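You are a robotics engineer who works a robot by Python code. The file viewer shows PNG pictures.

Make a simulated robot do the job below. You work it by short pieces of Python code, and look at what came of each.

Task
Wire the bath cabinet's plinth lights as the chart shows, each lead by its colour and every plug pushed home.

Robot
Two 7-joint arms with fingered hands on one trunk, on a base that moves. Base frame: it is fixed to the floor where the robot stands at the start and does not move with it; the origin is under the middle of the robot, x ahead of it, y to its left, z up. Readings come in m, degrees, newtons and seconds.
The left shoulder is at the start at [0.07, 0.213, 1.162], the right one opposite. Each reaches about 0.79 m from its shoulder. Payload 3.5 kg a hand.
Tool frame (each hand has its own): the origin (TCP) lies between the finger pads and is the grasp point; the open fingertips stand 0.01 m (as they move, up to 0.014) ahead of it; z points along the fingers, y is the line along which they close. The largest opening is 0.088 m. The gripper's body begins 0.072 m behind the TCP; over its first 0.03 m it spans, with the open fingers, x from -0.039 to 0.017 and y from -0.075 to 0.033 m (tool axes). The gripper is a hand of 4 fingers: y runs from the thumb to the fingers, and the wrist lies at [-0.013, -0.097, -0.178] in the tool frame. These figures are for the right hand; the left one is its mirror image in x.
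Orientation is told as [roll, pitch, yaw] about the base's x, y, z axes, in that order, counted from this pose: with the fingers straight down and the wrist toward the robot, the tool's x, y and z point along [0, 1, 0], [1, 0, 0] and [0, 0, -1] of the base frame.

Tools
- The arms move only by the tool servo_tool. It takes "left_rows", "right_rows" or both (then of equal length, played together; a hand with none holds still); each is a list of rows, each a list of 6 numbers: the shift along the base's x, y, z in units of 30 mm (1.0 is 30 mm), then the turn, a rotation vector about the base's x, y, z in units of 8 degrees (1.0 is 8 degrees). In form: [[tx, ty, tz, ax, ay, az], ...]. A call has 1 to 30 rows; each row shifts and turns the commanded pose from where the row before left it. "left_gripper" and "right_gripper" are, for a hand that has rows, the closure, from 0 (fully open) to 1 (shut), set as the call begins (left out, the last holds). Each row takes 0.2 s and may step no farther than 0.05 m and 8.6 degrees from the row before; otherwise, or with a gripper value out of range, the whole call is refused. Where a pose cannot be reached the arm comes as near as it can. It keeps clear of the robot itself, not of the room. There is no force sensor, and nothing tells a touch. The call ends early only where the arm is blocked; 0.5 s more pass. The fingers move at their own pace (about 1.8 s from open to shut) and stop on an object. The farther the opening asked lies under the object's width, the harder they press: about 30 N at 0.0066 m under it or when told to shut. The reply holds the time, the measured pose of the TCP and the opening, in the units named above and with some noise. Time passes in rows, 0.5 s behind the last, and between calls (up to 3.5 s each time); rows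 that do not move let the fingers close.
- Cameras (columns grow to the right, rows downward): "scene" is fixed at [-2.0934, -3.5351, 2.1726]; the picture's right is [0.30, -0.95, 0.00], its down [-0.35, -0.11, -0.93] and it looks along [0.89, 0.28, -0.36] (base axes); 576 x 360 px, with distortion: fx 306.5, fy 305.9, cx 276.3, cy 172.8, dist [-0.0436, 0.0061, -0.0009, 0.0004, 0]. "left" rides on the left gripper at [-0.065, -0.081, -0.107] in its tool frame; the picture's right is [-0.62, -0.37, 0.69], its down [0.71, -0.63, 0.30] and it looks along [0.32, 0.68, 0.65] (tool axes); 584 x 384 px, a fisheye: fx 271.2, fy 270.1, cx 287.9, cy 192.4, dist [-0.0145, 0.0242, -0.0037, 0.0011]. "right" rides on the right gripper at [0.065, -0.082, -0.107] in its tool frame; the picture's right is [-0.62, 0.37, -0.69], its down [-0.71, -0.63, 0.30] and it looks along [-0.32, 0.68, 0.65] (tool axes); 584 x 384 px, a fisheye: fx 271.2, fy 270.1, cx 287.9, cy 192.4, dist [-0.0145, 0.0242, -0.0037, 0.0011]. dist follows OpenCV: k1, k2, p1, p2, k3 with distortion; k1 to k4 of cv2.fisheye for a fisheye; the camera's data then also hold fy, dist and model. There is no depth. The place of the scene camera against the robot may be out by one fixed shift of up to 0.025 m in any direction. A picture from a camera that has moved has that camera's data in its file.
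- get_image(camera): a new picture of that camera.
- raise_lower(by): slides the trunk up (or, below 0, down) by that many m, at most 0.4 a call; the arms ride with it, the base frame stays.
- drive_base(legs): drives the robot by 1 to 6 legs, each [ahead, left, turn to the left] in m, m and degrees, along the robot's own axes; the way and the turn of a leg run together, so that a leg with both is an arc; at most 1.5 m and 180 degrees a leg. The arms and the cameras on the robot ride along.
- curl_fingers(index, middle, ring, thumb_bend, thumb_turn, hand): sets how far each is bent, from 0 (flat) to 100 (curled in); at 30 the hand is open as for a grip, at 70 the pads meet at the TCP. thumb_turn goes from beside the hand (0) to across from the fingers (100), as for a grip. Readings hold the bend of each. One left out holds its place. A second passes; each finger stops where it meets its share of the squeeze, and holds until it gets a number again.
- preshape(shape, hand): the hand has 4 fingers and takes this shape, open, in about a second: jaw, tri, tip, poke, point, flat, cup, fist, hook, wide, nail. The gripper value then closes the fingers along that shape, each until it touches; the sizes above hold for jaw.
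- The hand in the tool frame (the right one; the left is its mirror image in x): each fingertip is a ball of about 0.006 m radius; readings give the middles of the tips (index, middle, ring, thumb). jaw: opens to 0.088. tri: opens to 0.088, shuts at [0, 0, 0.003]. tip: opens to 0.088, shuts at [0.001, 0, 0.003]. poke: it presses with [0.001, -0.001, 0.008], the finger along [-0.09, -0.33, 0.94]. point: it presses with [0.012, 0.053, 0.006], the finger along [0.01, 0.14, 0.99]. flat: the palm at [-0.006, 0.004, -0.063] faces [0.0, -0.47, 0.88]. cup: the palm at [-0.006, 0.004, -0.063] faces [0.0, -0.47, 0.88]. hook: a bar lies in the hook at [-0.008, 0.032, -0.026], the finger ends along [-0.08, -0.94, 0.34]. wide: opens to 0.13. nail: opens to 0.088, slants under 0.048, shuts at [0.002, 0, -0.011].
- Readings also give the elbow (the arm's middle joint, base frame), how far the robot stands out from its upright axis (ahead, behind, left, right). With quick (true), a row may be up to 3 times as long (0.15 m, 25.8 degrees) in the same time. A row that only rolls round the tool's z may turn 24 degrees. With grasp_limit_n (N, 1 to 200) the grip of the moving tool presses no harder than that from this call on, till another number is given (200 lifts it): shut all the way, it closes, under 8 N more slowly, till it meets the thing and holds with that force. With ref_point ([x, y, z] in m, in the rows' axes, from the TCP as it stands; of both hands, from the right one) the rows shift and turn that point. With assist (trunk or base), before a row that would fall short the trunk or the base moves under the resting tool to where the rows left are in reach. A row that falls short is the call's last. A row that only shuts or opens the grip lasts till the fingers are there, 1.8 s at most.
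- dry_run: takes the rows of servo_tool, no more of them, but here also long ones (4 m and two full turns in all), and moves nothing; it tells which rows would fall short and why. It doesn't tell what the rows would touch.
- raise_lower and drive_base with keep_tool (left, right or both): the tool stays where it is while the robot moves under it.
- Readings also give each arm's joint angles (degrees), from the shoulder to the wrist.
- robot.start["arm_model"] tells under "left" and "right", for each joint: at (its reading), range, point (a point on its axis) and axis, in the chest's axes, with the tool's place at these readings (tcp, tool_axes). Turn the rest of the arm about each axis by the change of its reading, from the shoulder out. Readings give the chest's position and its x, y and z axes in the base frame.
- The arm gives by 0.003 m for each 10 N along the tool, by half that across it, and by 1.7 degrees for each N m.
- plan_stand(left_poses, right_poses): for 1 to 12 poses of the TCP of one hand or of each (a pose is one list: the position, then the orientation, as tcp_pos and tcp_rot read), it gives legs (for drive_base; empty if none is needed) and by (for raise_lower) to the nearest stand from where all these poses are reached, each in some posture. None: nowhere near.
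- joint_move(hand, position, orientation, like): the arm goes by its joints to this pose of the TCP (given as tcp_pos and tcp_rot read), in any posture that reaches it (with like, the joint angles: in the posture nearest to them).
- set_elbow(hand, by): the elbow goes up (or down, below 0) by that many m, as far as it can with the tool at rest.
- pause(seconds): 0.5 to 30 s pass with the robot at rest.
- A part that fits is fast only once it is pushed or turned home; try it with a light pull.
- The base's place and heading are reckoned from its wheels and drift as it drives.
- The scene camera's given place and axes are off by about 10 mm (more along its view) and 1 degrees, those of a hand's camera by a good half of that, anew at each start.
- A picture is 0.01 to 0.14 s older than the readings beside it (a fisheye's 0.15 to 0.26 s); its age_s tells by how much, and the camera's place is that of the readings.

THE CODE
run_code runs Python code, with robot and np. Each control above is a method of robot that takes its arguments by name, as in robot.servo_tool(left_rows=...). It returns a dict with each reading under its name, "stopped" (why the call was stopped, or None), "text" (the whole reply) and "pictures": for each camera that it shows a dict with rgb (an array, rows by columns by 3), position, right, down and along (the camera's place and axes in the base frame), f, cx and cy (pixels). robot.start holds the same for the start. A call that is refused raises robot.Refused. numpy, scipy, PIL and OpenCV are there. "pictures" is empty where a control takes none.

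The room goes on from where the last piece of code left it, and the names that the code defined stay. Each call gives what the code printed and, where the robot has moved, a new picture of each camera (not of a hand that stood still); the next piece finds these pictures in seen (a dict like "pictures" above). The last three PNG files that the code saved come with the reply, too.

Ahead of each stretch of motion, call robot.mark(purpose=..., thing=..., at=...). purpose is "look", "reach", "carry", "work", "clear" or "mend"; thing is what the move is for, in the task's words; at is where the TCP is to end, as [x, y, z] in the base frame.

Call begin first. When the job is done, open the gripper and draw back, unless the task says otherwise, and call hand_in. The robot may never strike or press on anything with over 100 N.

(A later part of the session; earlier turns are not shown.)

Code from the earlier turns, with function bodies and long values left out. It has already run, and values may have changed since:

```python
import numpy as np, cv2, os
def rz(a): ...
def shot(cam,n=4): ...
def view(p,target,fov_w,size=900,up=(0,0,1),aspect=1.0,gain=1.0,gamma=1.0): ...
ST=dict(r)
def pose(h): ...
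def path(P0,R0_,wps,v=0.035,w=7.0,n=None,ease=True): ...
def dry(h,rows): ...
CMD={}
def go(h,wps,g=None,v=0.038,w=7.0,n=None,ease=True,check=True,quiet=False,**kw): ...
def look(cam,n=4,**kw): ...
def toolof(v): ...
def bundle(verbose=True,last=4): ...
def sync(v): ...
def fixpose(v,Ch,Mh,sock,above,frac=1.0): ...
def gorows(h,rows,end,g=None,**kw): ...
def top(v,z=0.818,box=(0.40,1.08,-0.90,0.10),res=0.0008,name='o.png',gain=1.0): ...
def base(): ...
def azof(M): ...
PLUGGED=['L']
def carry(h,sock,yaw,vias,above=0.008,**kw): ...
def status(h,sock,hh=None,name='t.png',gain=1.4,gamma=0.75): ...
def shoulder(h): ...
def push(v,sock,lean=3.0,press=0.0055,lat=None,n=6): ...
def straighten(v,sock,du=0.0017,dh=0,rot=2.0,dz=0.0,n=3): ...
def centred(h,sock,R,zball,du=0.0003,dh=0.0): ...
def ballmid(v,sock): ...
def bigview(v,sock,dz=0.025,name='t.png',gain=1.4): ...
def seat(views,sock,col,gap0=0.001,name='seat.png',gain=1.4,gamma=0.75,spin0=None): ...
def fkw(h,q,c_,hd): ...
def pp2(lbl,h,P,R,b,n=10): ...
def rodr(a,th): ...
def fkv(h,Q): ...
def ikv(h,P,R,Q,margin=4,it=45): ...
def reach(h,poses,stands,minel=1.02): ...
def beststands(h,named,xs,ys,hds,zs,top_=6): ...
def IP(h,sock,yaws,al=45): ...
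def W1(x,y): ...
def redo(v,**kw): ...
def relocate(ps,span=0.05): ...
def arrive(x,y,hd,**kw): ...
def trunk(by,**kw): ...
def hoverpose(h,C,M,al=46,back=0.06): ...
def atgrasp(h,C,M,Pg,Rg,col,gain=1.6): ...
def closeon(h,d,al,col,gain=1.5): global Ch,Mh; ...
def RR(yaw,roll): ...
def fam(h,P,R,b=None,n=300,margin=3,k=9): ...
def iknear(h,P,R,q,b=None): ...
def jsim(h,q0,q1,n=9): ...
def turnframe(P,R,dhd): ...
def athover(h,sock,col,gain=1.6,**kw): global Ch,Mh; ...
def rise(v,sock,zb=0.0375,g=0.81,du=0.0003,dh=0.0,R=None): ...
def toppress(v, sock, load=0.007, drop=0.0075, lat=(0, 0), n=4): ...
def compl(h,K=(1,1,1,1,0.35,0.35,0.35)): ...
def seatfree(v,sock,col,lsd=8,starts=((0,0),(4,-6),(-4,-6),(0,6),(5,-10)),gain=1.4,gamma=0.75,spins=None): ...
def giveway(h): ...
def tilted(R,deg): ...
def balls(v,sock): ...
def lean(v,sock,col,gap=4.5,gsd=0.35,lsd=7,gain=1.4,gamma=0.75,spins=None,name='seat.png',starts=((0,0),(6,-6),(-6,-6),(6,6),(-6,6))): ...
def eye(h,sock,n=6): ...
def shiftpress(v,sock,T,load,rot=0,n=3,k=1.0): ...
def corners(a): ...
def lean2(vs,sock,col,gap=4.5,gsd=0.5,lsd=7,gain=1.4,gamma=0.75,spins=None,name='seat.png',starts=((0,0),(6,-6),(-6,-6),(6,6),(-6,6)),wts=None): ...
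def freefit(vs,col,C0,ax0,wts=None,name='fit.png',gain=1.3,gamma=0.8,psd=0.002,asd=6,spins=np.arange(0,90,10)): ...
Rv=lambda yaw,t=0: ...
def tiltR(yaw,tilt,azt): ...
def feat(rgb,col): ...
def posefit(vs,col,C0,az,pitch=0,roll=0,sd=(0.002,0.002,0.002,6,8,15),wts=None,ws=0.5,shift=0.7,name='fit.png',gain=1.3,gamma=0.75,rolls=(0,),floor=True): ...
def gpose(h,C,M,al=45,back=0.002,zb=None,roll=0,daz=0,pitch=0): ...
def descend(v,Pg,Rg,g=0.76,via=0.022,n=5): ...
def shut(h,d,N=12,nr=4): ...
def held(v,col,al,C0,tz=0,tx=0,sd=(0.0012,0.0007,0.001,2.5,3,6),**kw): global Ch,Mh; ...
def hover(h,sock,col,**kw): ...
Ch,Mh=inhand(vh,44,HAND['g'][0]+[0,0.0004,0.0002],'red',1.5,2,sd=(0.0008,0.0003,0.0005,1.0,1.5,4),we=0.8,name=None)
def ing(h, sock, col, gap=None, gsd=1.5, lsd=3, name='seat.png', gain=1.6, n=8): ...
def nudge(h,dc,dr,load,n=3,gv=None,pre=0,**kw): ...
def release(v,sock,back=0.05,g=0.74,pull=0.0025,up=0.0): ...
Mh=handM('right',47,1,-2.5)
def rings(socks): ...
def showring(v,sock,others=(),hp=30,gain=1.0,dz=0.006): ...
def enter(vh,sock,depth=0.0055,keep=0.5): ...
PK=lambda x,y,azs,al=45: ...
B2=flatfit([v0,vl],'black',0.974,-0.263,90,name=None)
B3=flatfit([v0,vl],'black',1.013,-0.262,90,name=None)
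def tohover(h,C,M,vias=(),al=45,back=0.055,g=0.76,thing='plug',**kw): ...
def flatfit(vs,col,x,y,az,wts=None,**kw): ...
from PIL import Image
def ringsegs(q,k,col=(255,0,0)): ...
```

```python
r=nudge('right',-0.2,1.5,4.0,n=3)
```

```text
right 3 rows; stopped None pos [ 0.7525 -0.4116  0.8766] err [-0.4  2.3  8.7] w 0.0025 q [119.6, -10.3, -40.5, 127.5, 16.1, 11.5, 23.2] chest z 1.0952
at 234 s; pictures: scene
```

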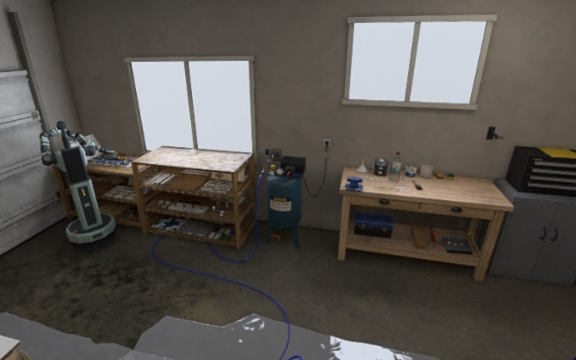

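```python
v=ing('right','1','black',gain=1.0)
```

```text
right 2 ['4', '3']
uhz: index [ 8.5  1.5 13.6] thumb [-10.    2.3  14. ] mid [-0.8  1.9 13.8] | tool [1.  8.9 4.4] [ 1.  -9.6  3.3] | hand-cmd xyz [1.3 1.9 7.6]
tip - socket (mm) [ -1.4   1.  -11.4] axis [ 0.008 -0.001 -1.   ]
GAP -0.1 lean across (toward index) 0.2 along ray 3.9 spin -10 | hand offset across/along mm -0.3 -1.7
at 234 s; pictures: seat.png
```

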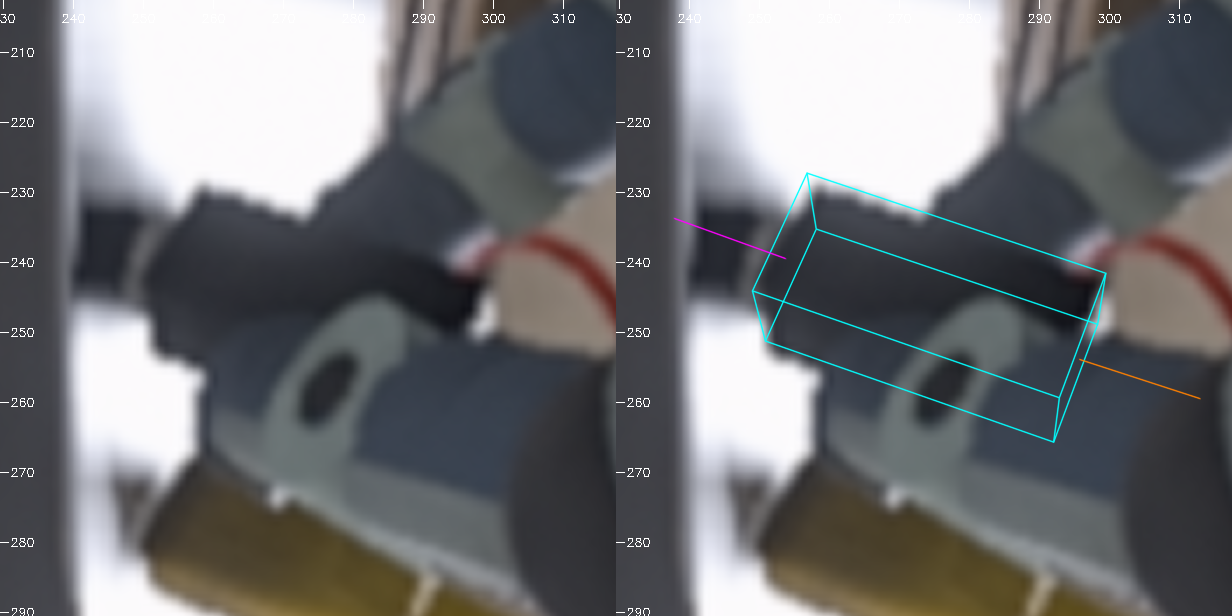

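```python
release(v,'1',back=0.045,g=0.76,up=0.012)
```

```text
right 2 rows; stopped None pos [ 0.7532 -0.4117  0.876 ] err mm [-1.   0.3 -2. ] rot err [0.2 0.3 0.2] w 0.0024 q [120.7, -10.3, -40.8, 127.6, 15.3, 10.8, 22.0] chest z 1.0952
right 6 rows; stopped None pos [ 0.7465 -0.3793  0.9193] err [-0.8  1.8 -0.2] w 0.0218 q [132.1, -12.1, -34.9, 127.3, 21.1, 1.8, 16.9] chest z 1.0946
at 238 s; pictures: scene, right
```

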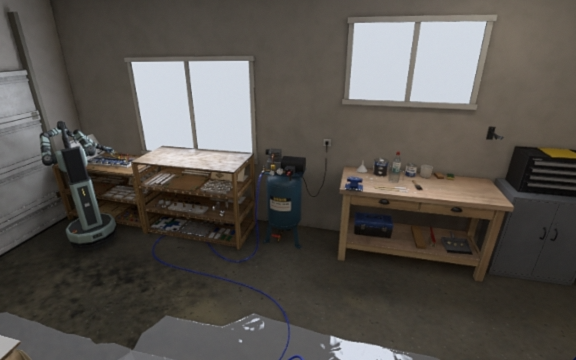

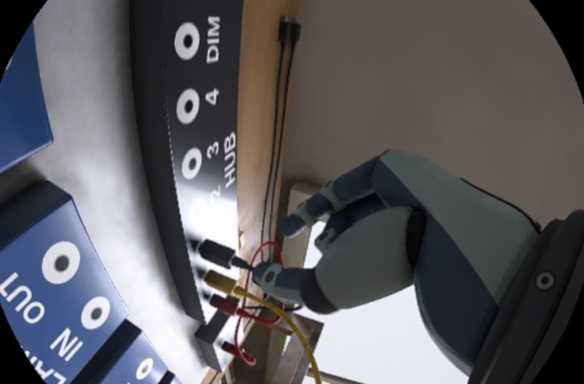

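```python
v=look('right',6,skip=PLUGGED); bundle(last=1); seat([v],'1','black',gain=1.0)
vl=look('left',6,skip=PLUGGED); print(B2,B3)
top(vl,box=(0.78,1.08,-0.62,-0.0),res=0.0006,gain=1.3);
```

```text
right 6 ['COUT', 'CIN', 'B', 'DIM', '4', '3']
('left', [-4.2, 4.0, 1.0], [-0.23, -0.23, 0.18]) ('right', [1.2, -0.1, 3.6], [0.67, -0.55, -0.22]) sd [[0.2, 0.3, 0.3], [0.2, 0.2, 0.2]]
stand 6 [ -1.48 -13.07  -2.19] z 0.8581
  right 6 6 rms 0.07 max 0.17 [-0.6  0.4  0.3] [0.05 0.06 0.03]
1 gap mm 0.3 lean 0.1 0.4 spin 77
left 8 ['DOORR', 'E', 'D', 'CIN', 'DIMMER', 'R', 'DIM', '4']
(array([ 0.975 , -0.2652,  0.8183]), array([[-0.0559, -0.8901, -0.4523],
       [ 0.9984, -0.0497, -0.0254],
       [ 0.0001, -0.453 ,  0.8915]])) (array([ 1.0143, -0.2636,  0.818 ]), array([[-0.0413, -0.8432, -0.536 ],
       [ 0.999 , -0.0255, -0.0369],
       [ 0.0175, -0.537 ,  0.8434]]))
at 238 s; pictures: seat.png, o.png
```

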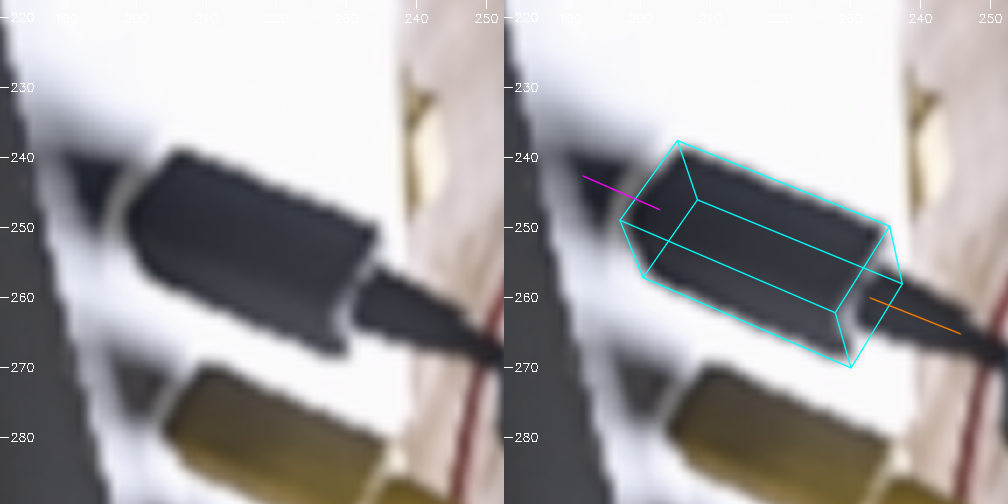

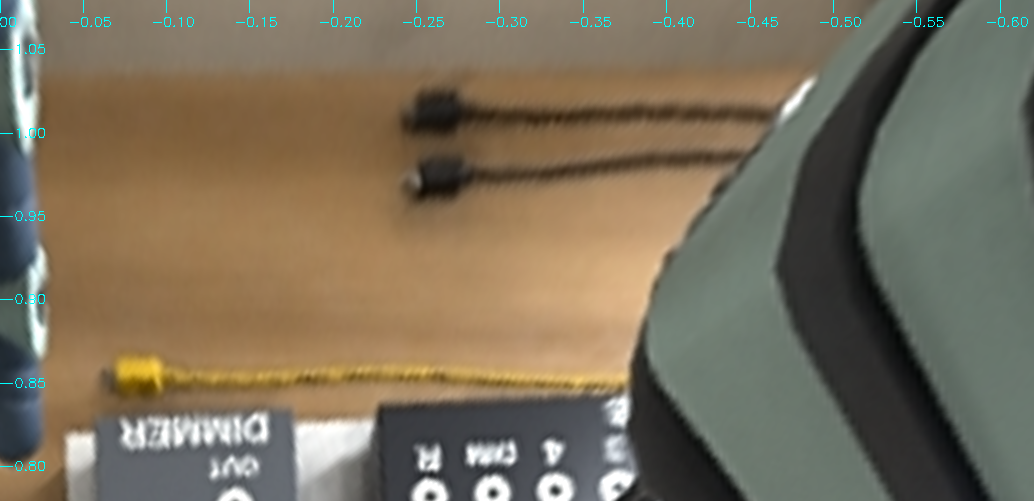

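```python
C=np.array([0.975,-0.2652,0.8181]); M=rz(93)
r=tohover('right',C,M,[((0.80,-0.335,0.965),0.2),((0.91,-0.295,0.945),0.68)],thing='black lead plug',v=0.036,w=7.5)
```

```text
right 14 rows; stopped None pos [ 0.9778 -0.3076  0.8617] err mm [-0.1  0.9 -2.1] rot err [ 0.2 -0.1  0.2] w 0.0218 q [128.4, 68.4, -15.6, 58.1, -27.0, -12.1, 12.3] chest z 1.0959
elbow [0.6498, -0.508, 1.1356]
at 241 s; pictures: scene, right
```

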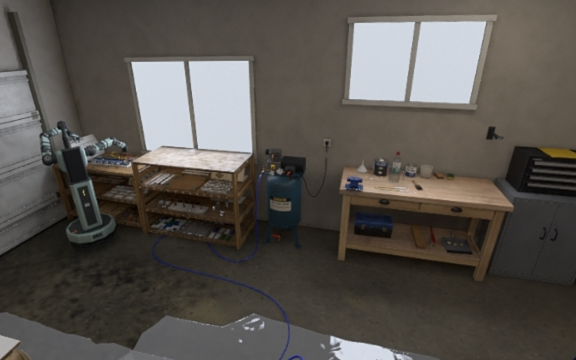

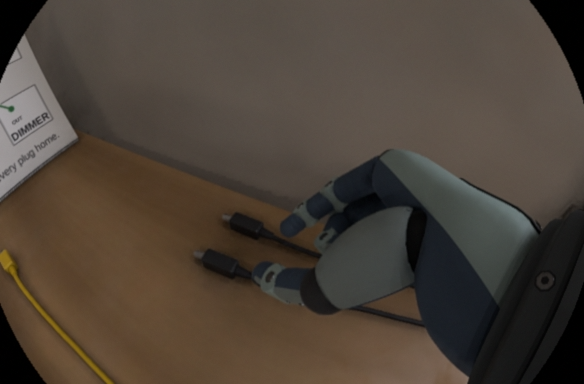

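```python
v=look('right',6,skip=PLUGGED); C,M=flatfit([v],'black',0.975,-0.2652,93,sd=(0.0025,0.0025,0.0006,5,2,6))
print(C,azof(M),M)
```

```text
right 0 []
black centre [ 0.973 -0.264  0.818] az 94.9 pitch -0.6 roll -2.1 shifts [] costs [(-94.0, -2)]
[ 0.973 -0.264  0.818] 94.90299566508929 [[-0.0855 -0.9957 -0.0358]
 [ 0.9963 -0.085  -0.0136]
 [ 0.0105 -0.0368  0.9993]]
at 241 s; pictures: fit.png
```

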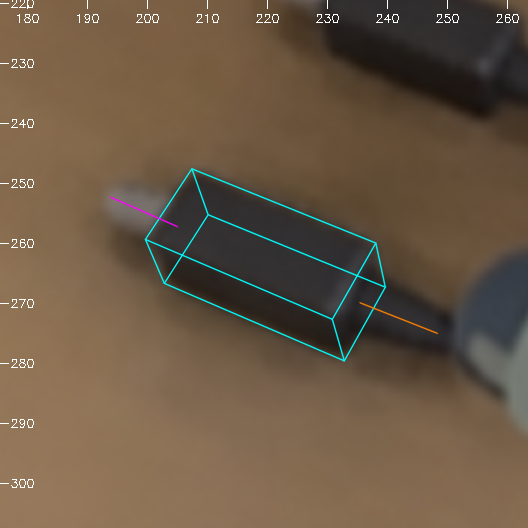

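```python
Pg,Rg=gpose('right',C,M,45,0.001,zb=0.8185); r=descend(v,Pg,Rg)
```

```text
right 5 rows; stopped None pos [ 0.9721 -0.2658  0.8208] err mm [-1.8  1.6  0.5] rot err [-0.1  0.2 -0.1] w 0.0218 q [107.8, 64.9, 0.4, 52.5, -28.1, -9.3, 15.4] chest z 1.0959
at 242 s; pictures: scene, right
```

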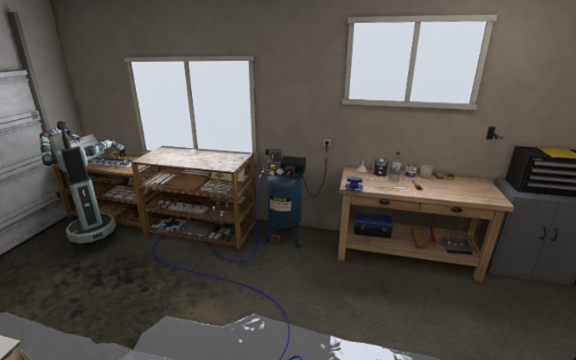

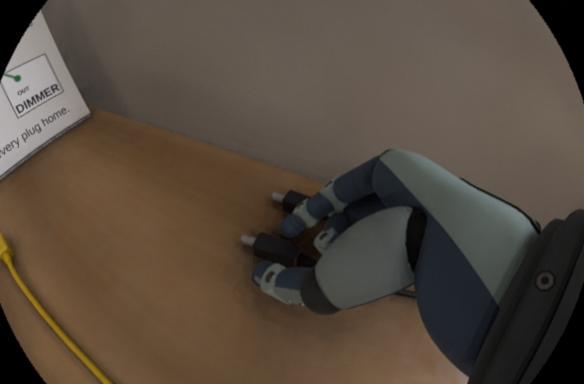

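```python
dfix=atgrasp('right',C,M,Pg,Rg,'black')
```

```text
right 0 []
hand is off by (readings) mm [-1.5  0.9  0.7] | plug seen along/across/az [-1.4  1.3  0.5] -> fix [-1.1 -1.5 -0.7]
at 242 s; pictures: t.png
```

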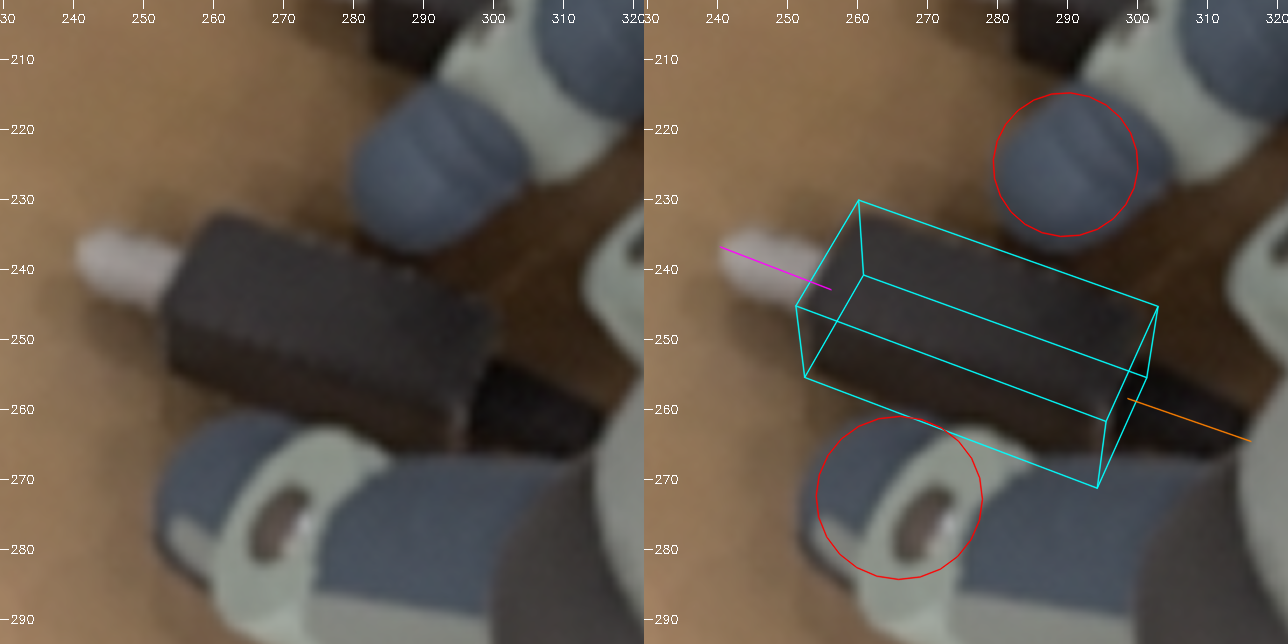

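```python
r=shut('right',dfix*[0.5,0.3,1],nr=3)
```

```text
right 3 rows; stopped None pos [ 0.9717 -0.2659  0.8204] err [-1.7  2.   0.8] w 0.0064 q [107.6, 64.9, 0.5, 52.4, -28.2, -9.4, 15.5] chest z 1.0959
at 243 s; pictures: scene, right
```

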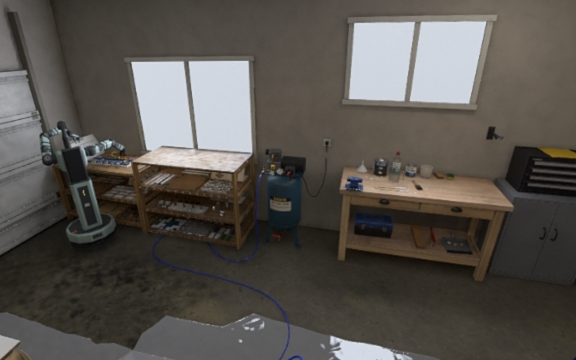

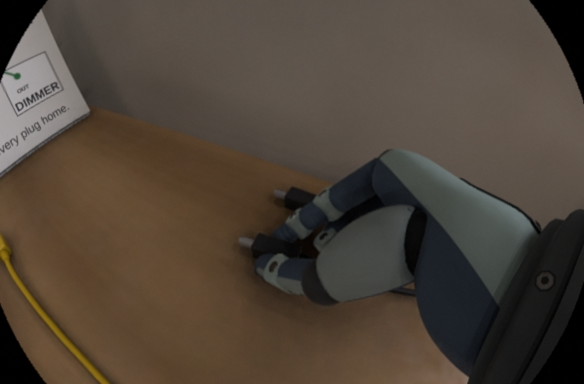

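```python
v=look('right',6,skip=PLUGGED); held(v,'black',45,Rg.T@(C-Pg),0,0)
```

```text
right 0 []
in hand: d(mm) [-0.3 -1.   2.1] alpha,tz,tx [46.2 -2.  -1.5] tip [ 0.0147 -0.0024  0.0216]
pinch on the plug: along -0.9, side 1.6, up 2.6 mm
at 243 s; pictures: fit.png
```

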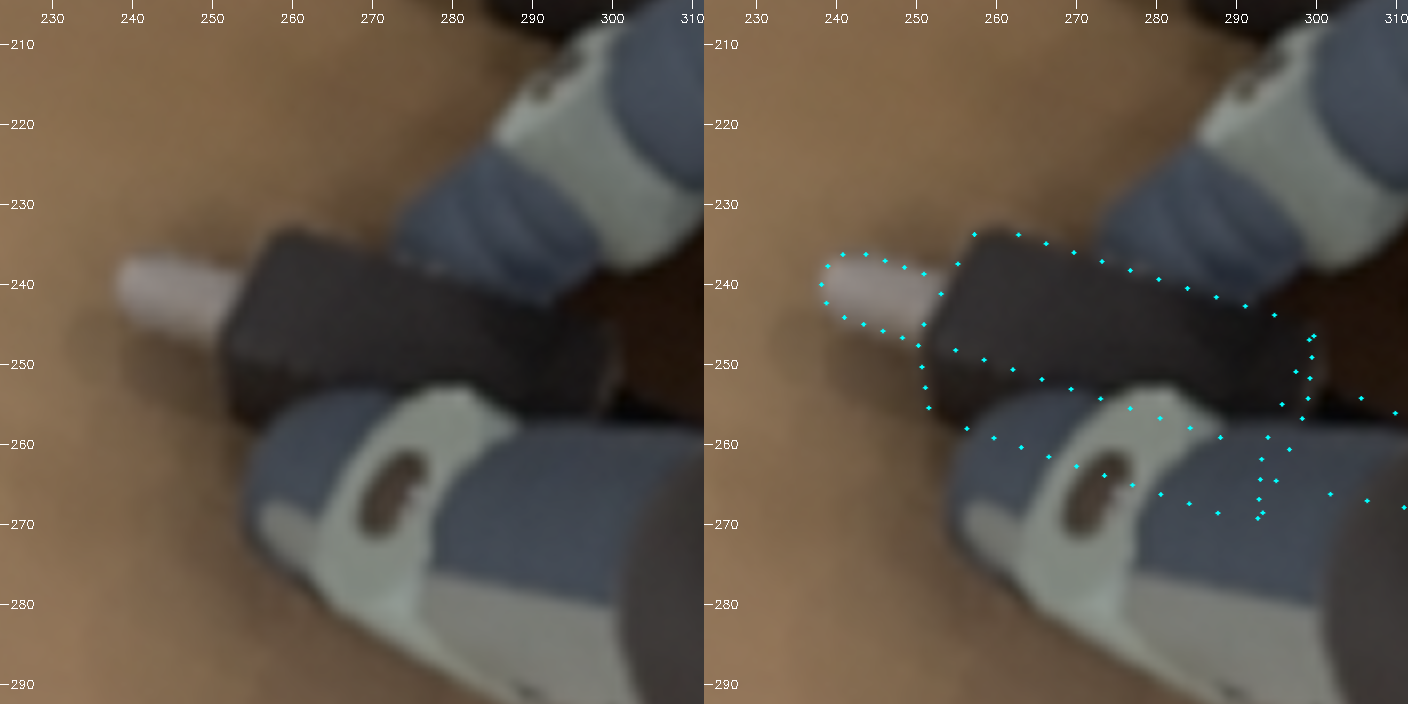

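```python
r=carry('right','2',12,[((0.968,-0.272,0.855),0.05),((0.905,-0.305,0.925),0.42),((0.80,-0.345,0.93),0.85)],above=0.009,v=0.028,w=6.5)
```

```text
right 17 rows; stopped None pos [ 0.7508 -0.3766  0.8975] err mm [-3.8  0.7  4.4] rot err [-0.1  0.2 -0.2] w 0.0084 q [130.4, -6.6, -29.1, 126.0, 28.5, 4.9, 19.9] chest z 1.0946
at 247 s; pictures: scene, right
```

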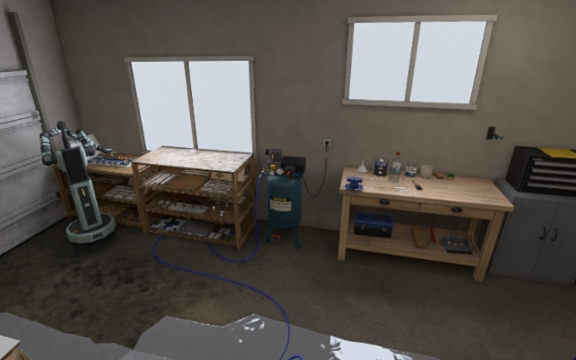

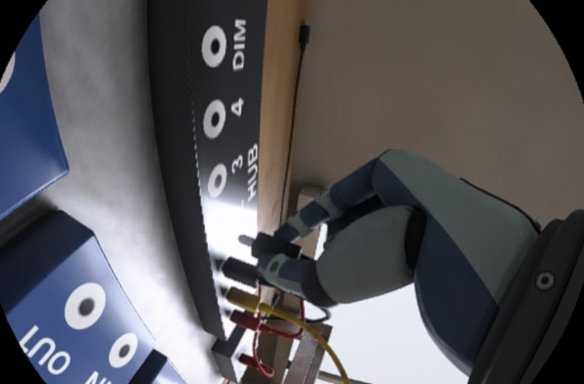

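```python
vh=hover('right','2','black'); showring(vh,'2',others=('3','1'),hp=60,gain=0.9)
```

```text
right 3 ['COUT', 'DIM', '4']
('left', [-4.2, 4.0, 1.0], [-0.23, -0.23, 0.18]) ('right', [1.2, -0.1, 3.5], [0.67, -0.55, -0.22]) sd [[0.2, 0.3, 0.3], [0.2, 0.2, 0.2]]
stand 6 [ -1.6  -13.03  -2.19] z 0.8581
  right 6 3 rms 0.02 max 0.03 [0.1 0.  0.2] [-0.01  0.03  0.03]
in hand: d(mm) [ 0.   0.3 -0.2] alpha,tz,tx [43.4 -2.2 -6.1] tip [ 0.0157 -0.0022  0.0207]
pinch on the plug: along -0.8, side 1.5, up 2.3 mm
tip - socket (mm) [-3.7  1.3 12.8] axis [-0.016  0.046 -0.999]
uhz: index [ 7.5  3.  34.5] thumb [-13.5   3.6  37.1] mid [-3.   3.3 35.8] | tool [1.6 9.4 4.6] [ -0.2 -11.5   1.9] | hand-cmd xyz [-3.7  0.   3.8]
at 248 s; pictures: fit.png, t.png
```

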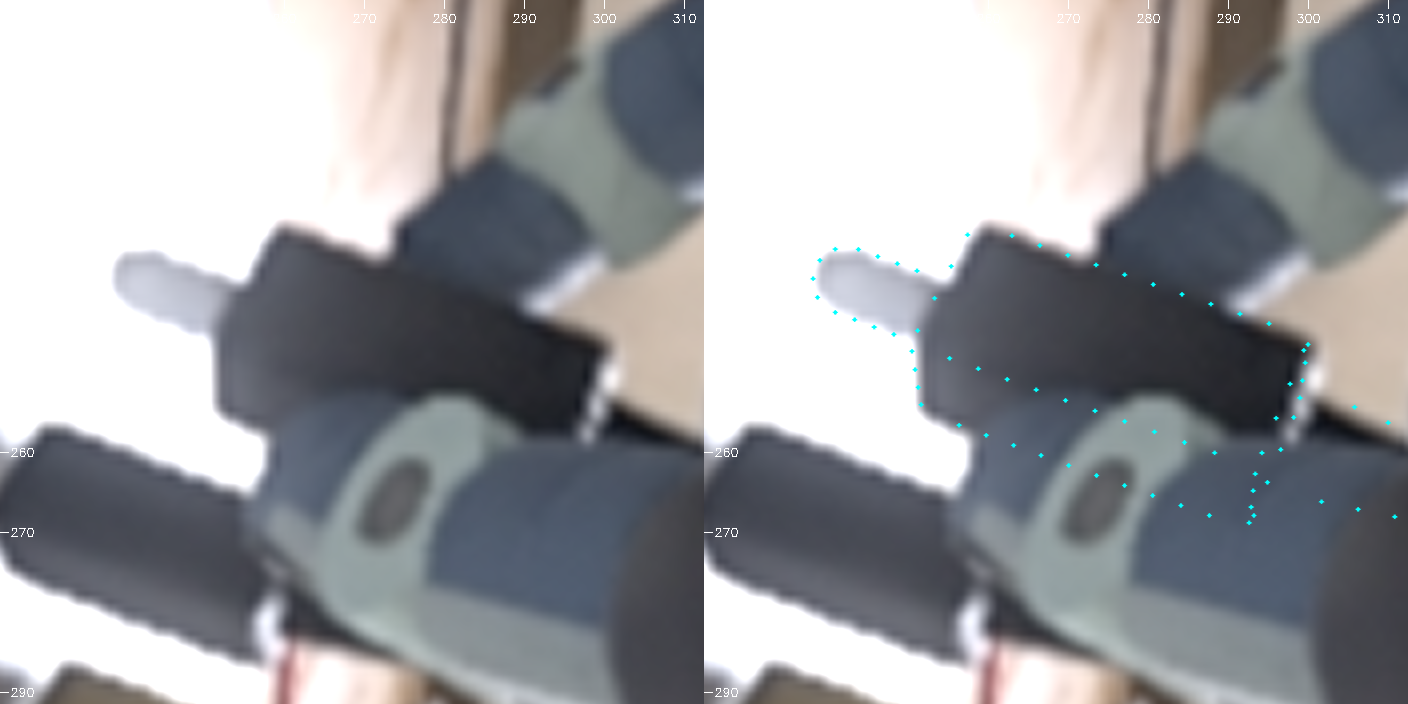

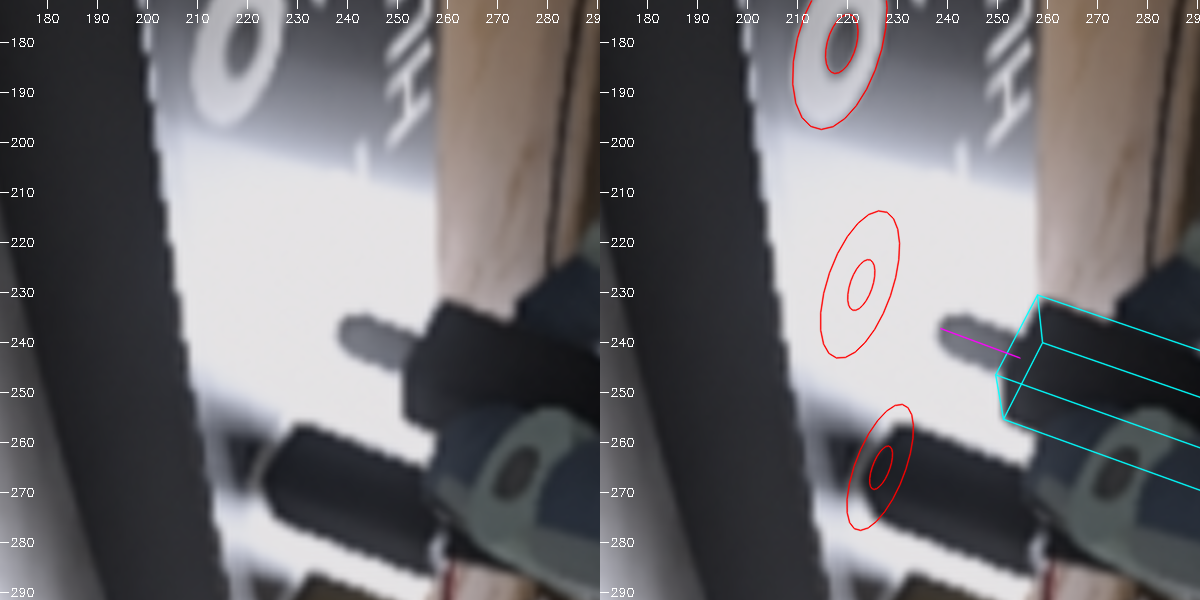

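```python
print(ST['right_elbow'],ST['left_elbow'],pose('right')[0],CMD['right'][0],ST['right_width'])
P1,R1_=fixpose(vh,Ch,Mh,'2',-0.01)
print(dry('right',path(*pose('right'),[(P1,R1_)],n=3)))
p=shot('left',3); im=Image.fromarray(np.clip(p['rgb'],0,255).astype(np.uint8)); im.resize((im.width*2,im.height*2),Image.LANCZOS).save('left_now.png')
p=shot('scene',8); Image.fromarray(view(p,[0.6,-0.35,1.0],1.1,size=800,gain=1.3)).save('scene_now.png')
```

```text
[0.4676, -0.2372, 1.2675] [0.1364, -0.0876, 1.3102] [ 0.7508 -0.3766  0.8975] [ 0.7546 -0.3773  0.8931] 0.0084
every row is in reach
at 248 s; pictures: scene, left_now.png, scene_now.png
```

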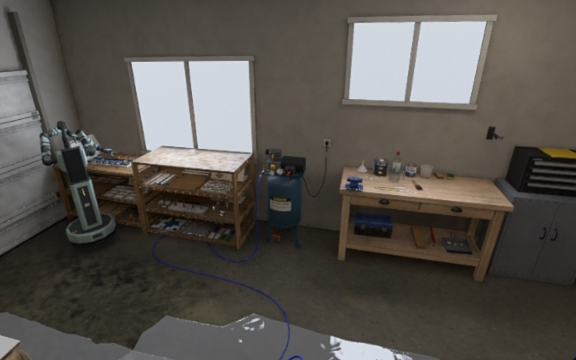

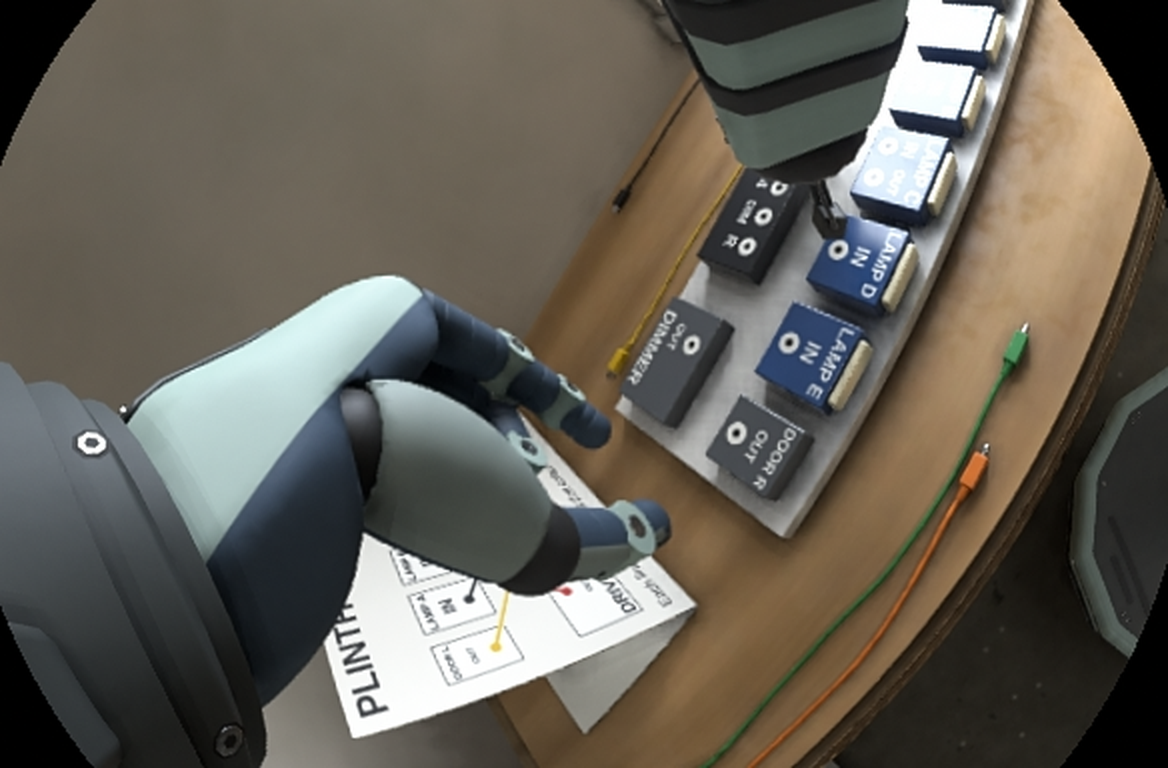

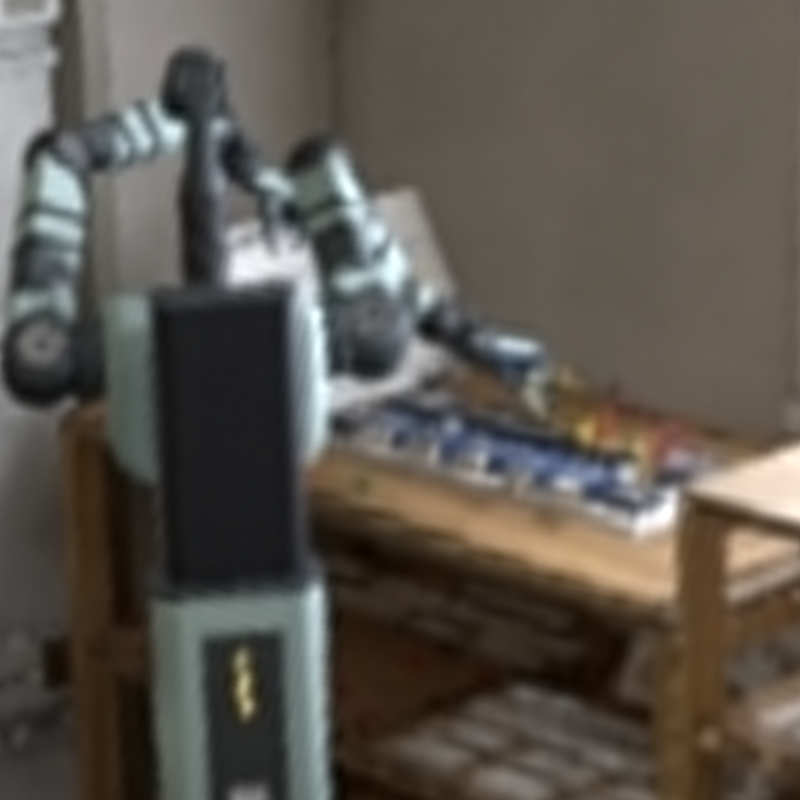

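```python
def closein(vh,sock,above=0.003,keep=0.25):
    h=vh['cam']; off=(CMD[h][0]-toolof(vh)[0])*keep; off[2]=0; sync(vh)
    P1,R1_=fixpose(vh,Ch,Mh,sock,above)
    return go(h,[(P1+off,R1_)],n=3)
r=closein(vh,'2')
```

```text
right 3 rows; stopped None pos [ 0.7547 -0.3757  0.8851] err mm [-0.4  1.7 -1.8] rot err [ 0.3  0.  -0.1] w 0.0084 q [126.1, -6.9, -28.5, 123.4, 30.4, 4.1, 21.5] chest z 1.0946
at 249 s; pictures: scene, right
```

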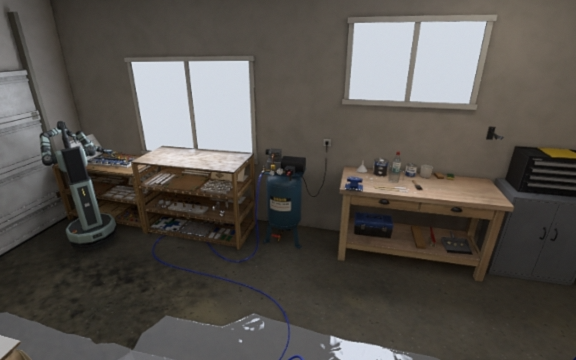

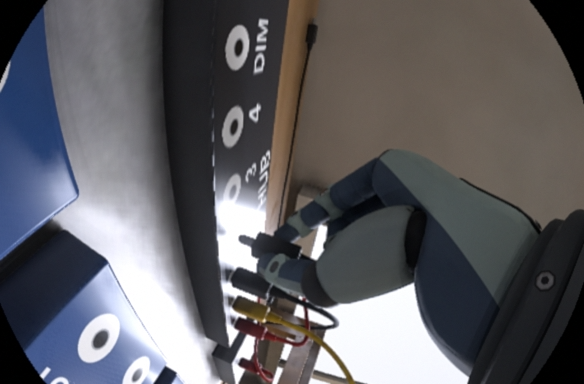

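```python
vh=hover('right','2','black'); showring(vh,'2',others=('3','1'),hp=60,gain=0.9)
```

```text
right 2 ['DIM', '4']
('left', [-4.2, 4.0, 1.0], [-0.23, -0.23, 0.18]) ('right', [1.2, -0.1, 3.5], [0.67, -0.55, -0.22]) sd [[0.2, 0.3, 0.3], [0.2, 0.2, 0.2]]
stand 6 [ -1.69 -13.02  -2.19] z 0.8581
  right 6 2 rms 0.02 max 0.03 [ 0.7 -0.1 -0.2] [-0.   -0.    0.01]
in hand: d(mm) [-0.1  0.  -0. ] alpha,tz,tx [42.5 -2.7 -8.1] tip [ 0.0159 -0.0023  0.0204]
pinch on the plug: along -0.7, side 1.6, up 2.2 mm
tip - socket (mm) [2.5 1.9 1.3] axis [-0.012  0.016 -1.   ]
uhz: index [13.8  2.9 23. ] thumb [-7.2  3.6 25.4] mid [ 3.3  3.3 24.2] | tool [1.6 9.4 4.6] [ -0.2 -11.5   1.9] | hand-cmd xyz [ 1.7  1.5 -1.7]
at 249 s; pictures: fit.png, t.png
```

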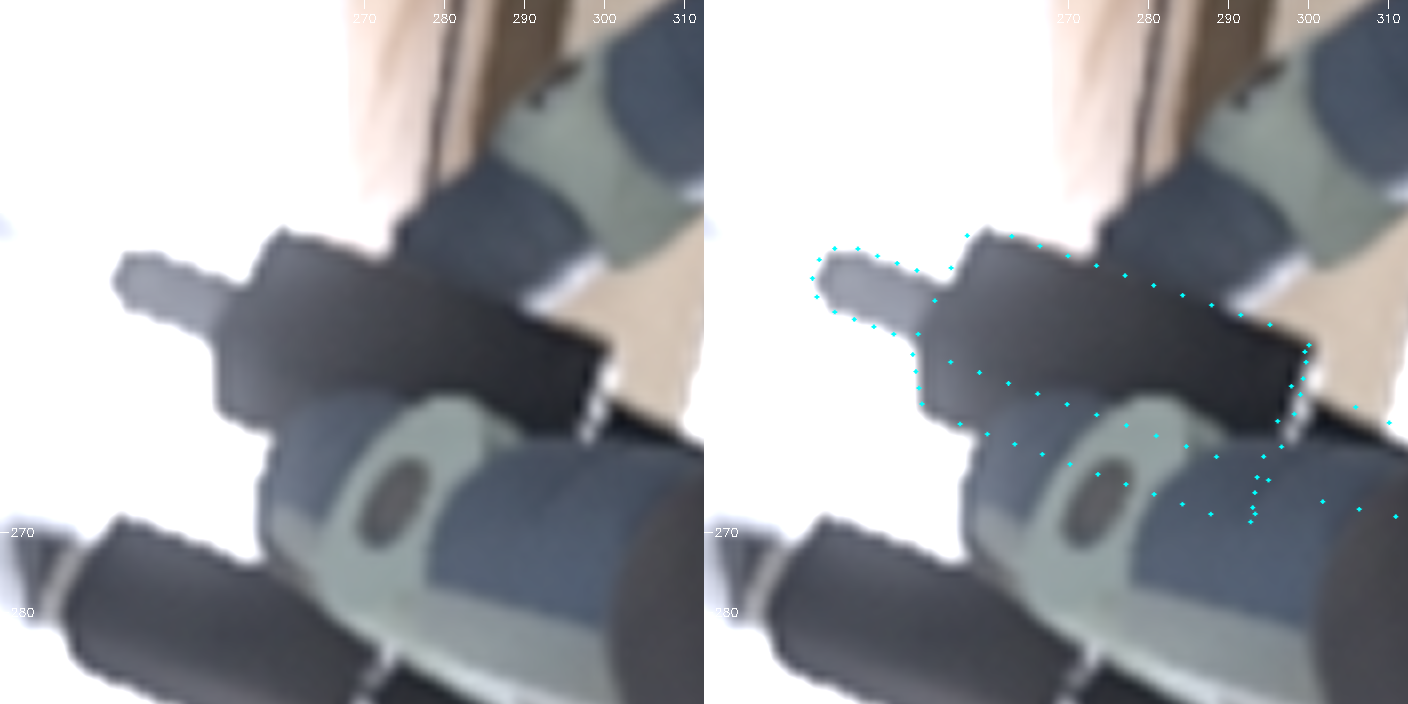

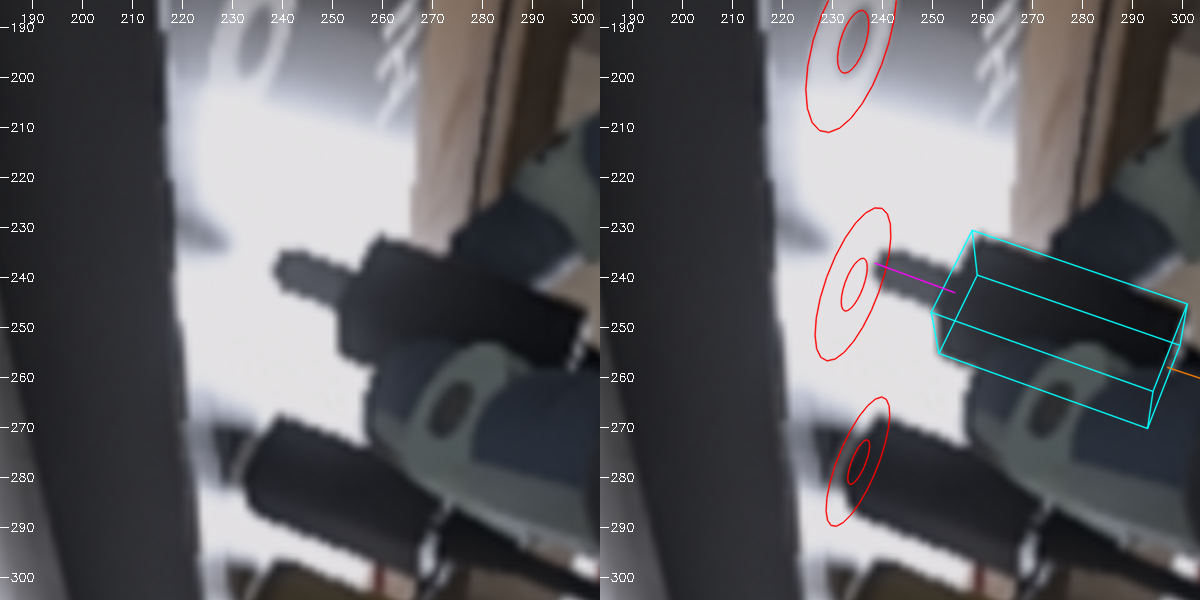

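```python
def enter2(vh,sock,above=0.002,depth=0.0055,extra=(0,0,0)):
    h=vh['cam']; sync(vh); e=np.array(extra)/1000
    P1,R1_=fixpose(vh,Ch,Mh,sock,above); P2,_=fixpose(vh,Ch,Mh,sock,-depth)
    robot.mark(purpose='work',thing='push plug home in socket '+sock,at=list(map(float,P2-[0,0,0.0045])))
    rows=path(*CMD[h],[(P1+e,R1_)],n=2,ease=False)+path(P1+e,R1_,[(P2+e,R1_)],n=3,ease=False)
    return gorows(h,rows,(P2+e,R1_))
r=enter2(vh,'2')
```

```text
right 5 rows; stopped None pos [ 0.7536 -0.375   0.8796] err [-0.4  2.4  1.3] w 0.0085 q [123.7, -7.6, -27.9, 123.0, 31.9, 3.9, 23.2] chest z 1.0946
at 250 s; pictures: scene, right
```

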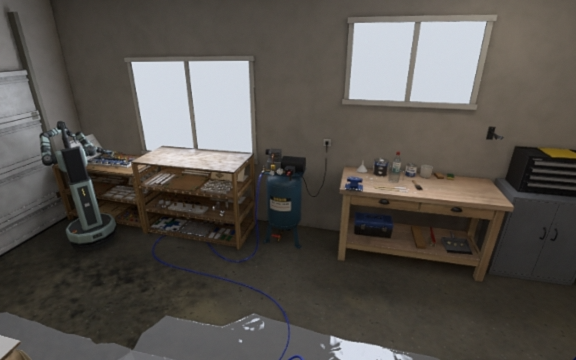

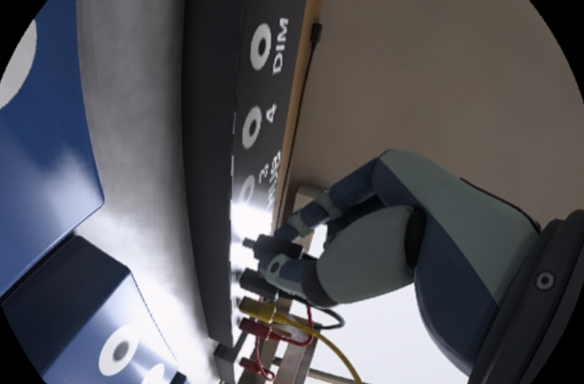

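```python
v=ing('right','2','black',gain=1.0)
```

```text
right 2 ['DIM', '4']
uhz: index [12.   2.4 18. ] thumb [-8.6  3.1 19.9] mid [ 1.7  2.7 19. ] | tool [1.6 9.4 4.6] [ -0.1 -11.1   2.1] | hand-cmd xyz [1.2 0.7 1.7]
tip - socket (mm) [ 1.2  0.4 -3.8] axis [ 0.003 -0.01  -1.   ]
GAP 7.5 lean across (toward index) 3.6 along ray 1.3 spin -7 | hand offset across/along mm 1.2 0.5
at 250 s; pictures: seat.png
```

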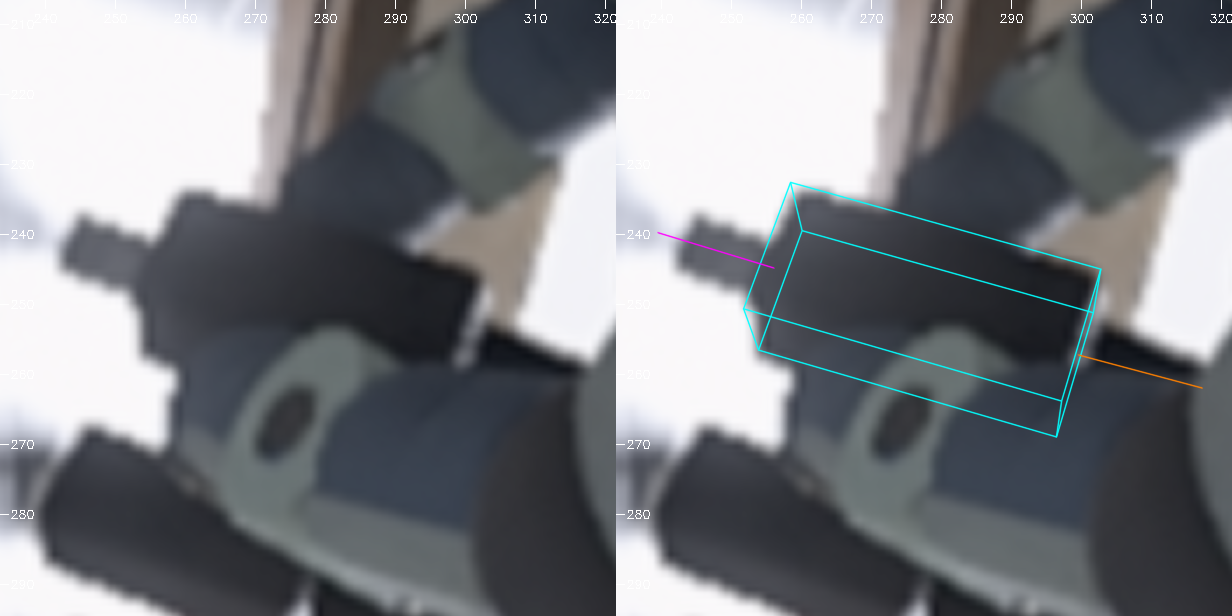

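```python
r=nudge('right',-1.4,0.0,9.5,n=4,pre=1,g=1.0,grasp_limit_n=22)
```

```text
right 5 rows; stopped None pos [ 0.7514 -0.3763  0.8753] err [1.1 1.6 6.5] w 0.0066 q [122.6, -7.8, -27.4, 123.2, 32.7, 4.7, 24.8] chest z 1.0937
at 252 s; pictures: scene, right
```

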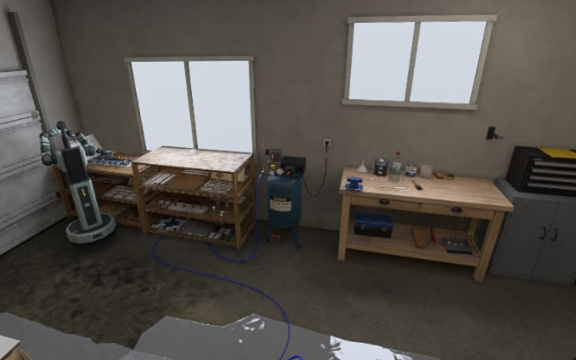

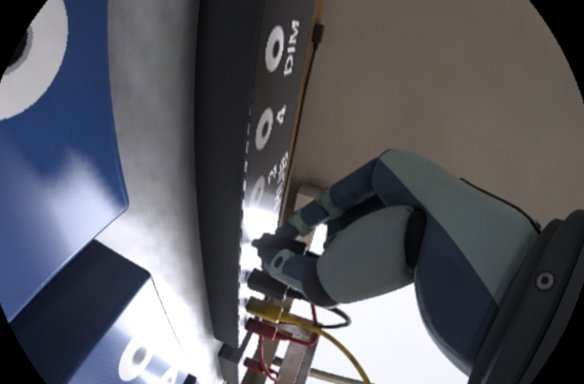

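```python
v=ing('right','2','black',gain=1.0)
```

```text
right 2 ['DIM', '4']
uhz: index [ 9.7  3.  13.4] thumb [-9.   4.8 16.2] mid [ 0.4  3.9 14.8] | tool [1.6 9.4 4.6] [-0.1 -9.1  0.6] | hand-cmd xyz [2.4 1.4 6.5]
tip - socket (mm) [-0.9  0.6 -8.5] axis [ 0.014 -0.009 -1.   ]
GAP 3.8 lean across (toward index) 3.2 along ray 1.3 spin 1 | hand offset across/along mm -0.2 -1.1
at 252 s; pictures: seat.png
```

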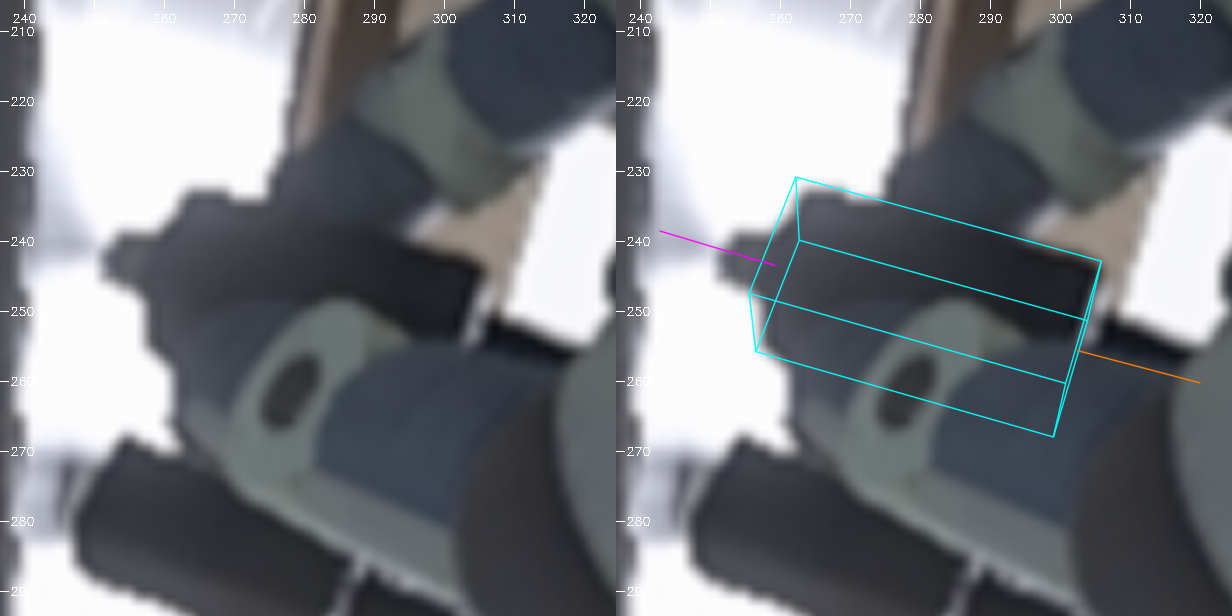

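```python
r=nudge('right',-0.8,1.0,4.5,n=3)
```

```text
right 3 rows; stopped None pos [ 0.7508 -0.3782  0.8712] err [1.7 0.7 6.9] w 0.0065 q [121.8, -7.7, -27.2, 123.2, 33.0, 5.3, 25.8] chest z 1.0937
at 253 s; pictures: scene, right
```

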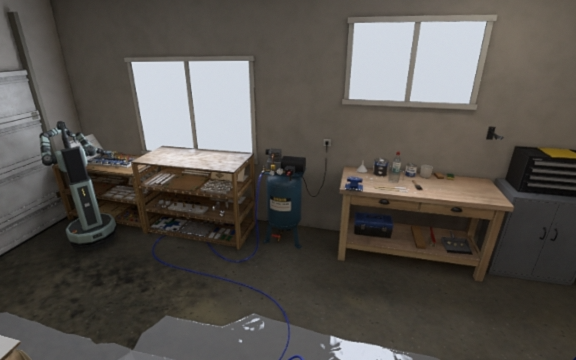

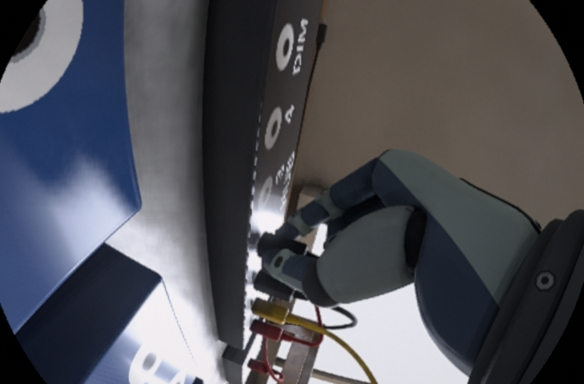

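```python
v=ing('right','2','black',gain=1.0)
```

```text
right 2 ['DIM', '4']
uhz: index [ 9.8  1.7 10.8] thumb [-8.8  2.8 12.8] mid [ 0.5  2.2 11.8] | tool [0.6 9.9 3.8] [-1.  -8.6  0.8] | hand-cmd xyz [3.5 1.1 7. ]
tip - socket (mm) [ -0.9  -0.7 -12.5] axis [ 0.017 -0.008 -1.   ]
GAP 0.1 lean across (toward index) 0.9 along ray 1.3 spin 0 | hand offset across/along mm -1.1 -0.1
at 253 s; pictures: seat.png
```

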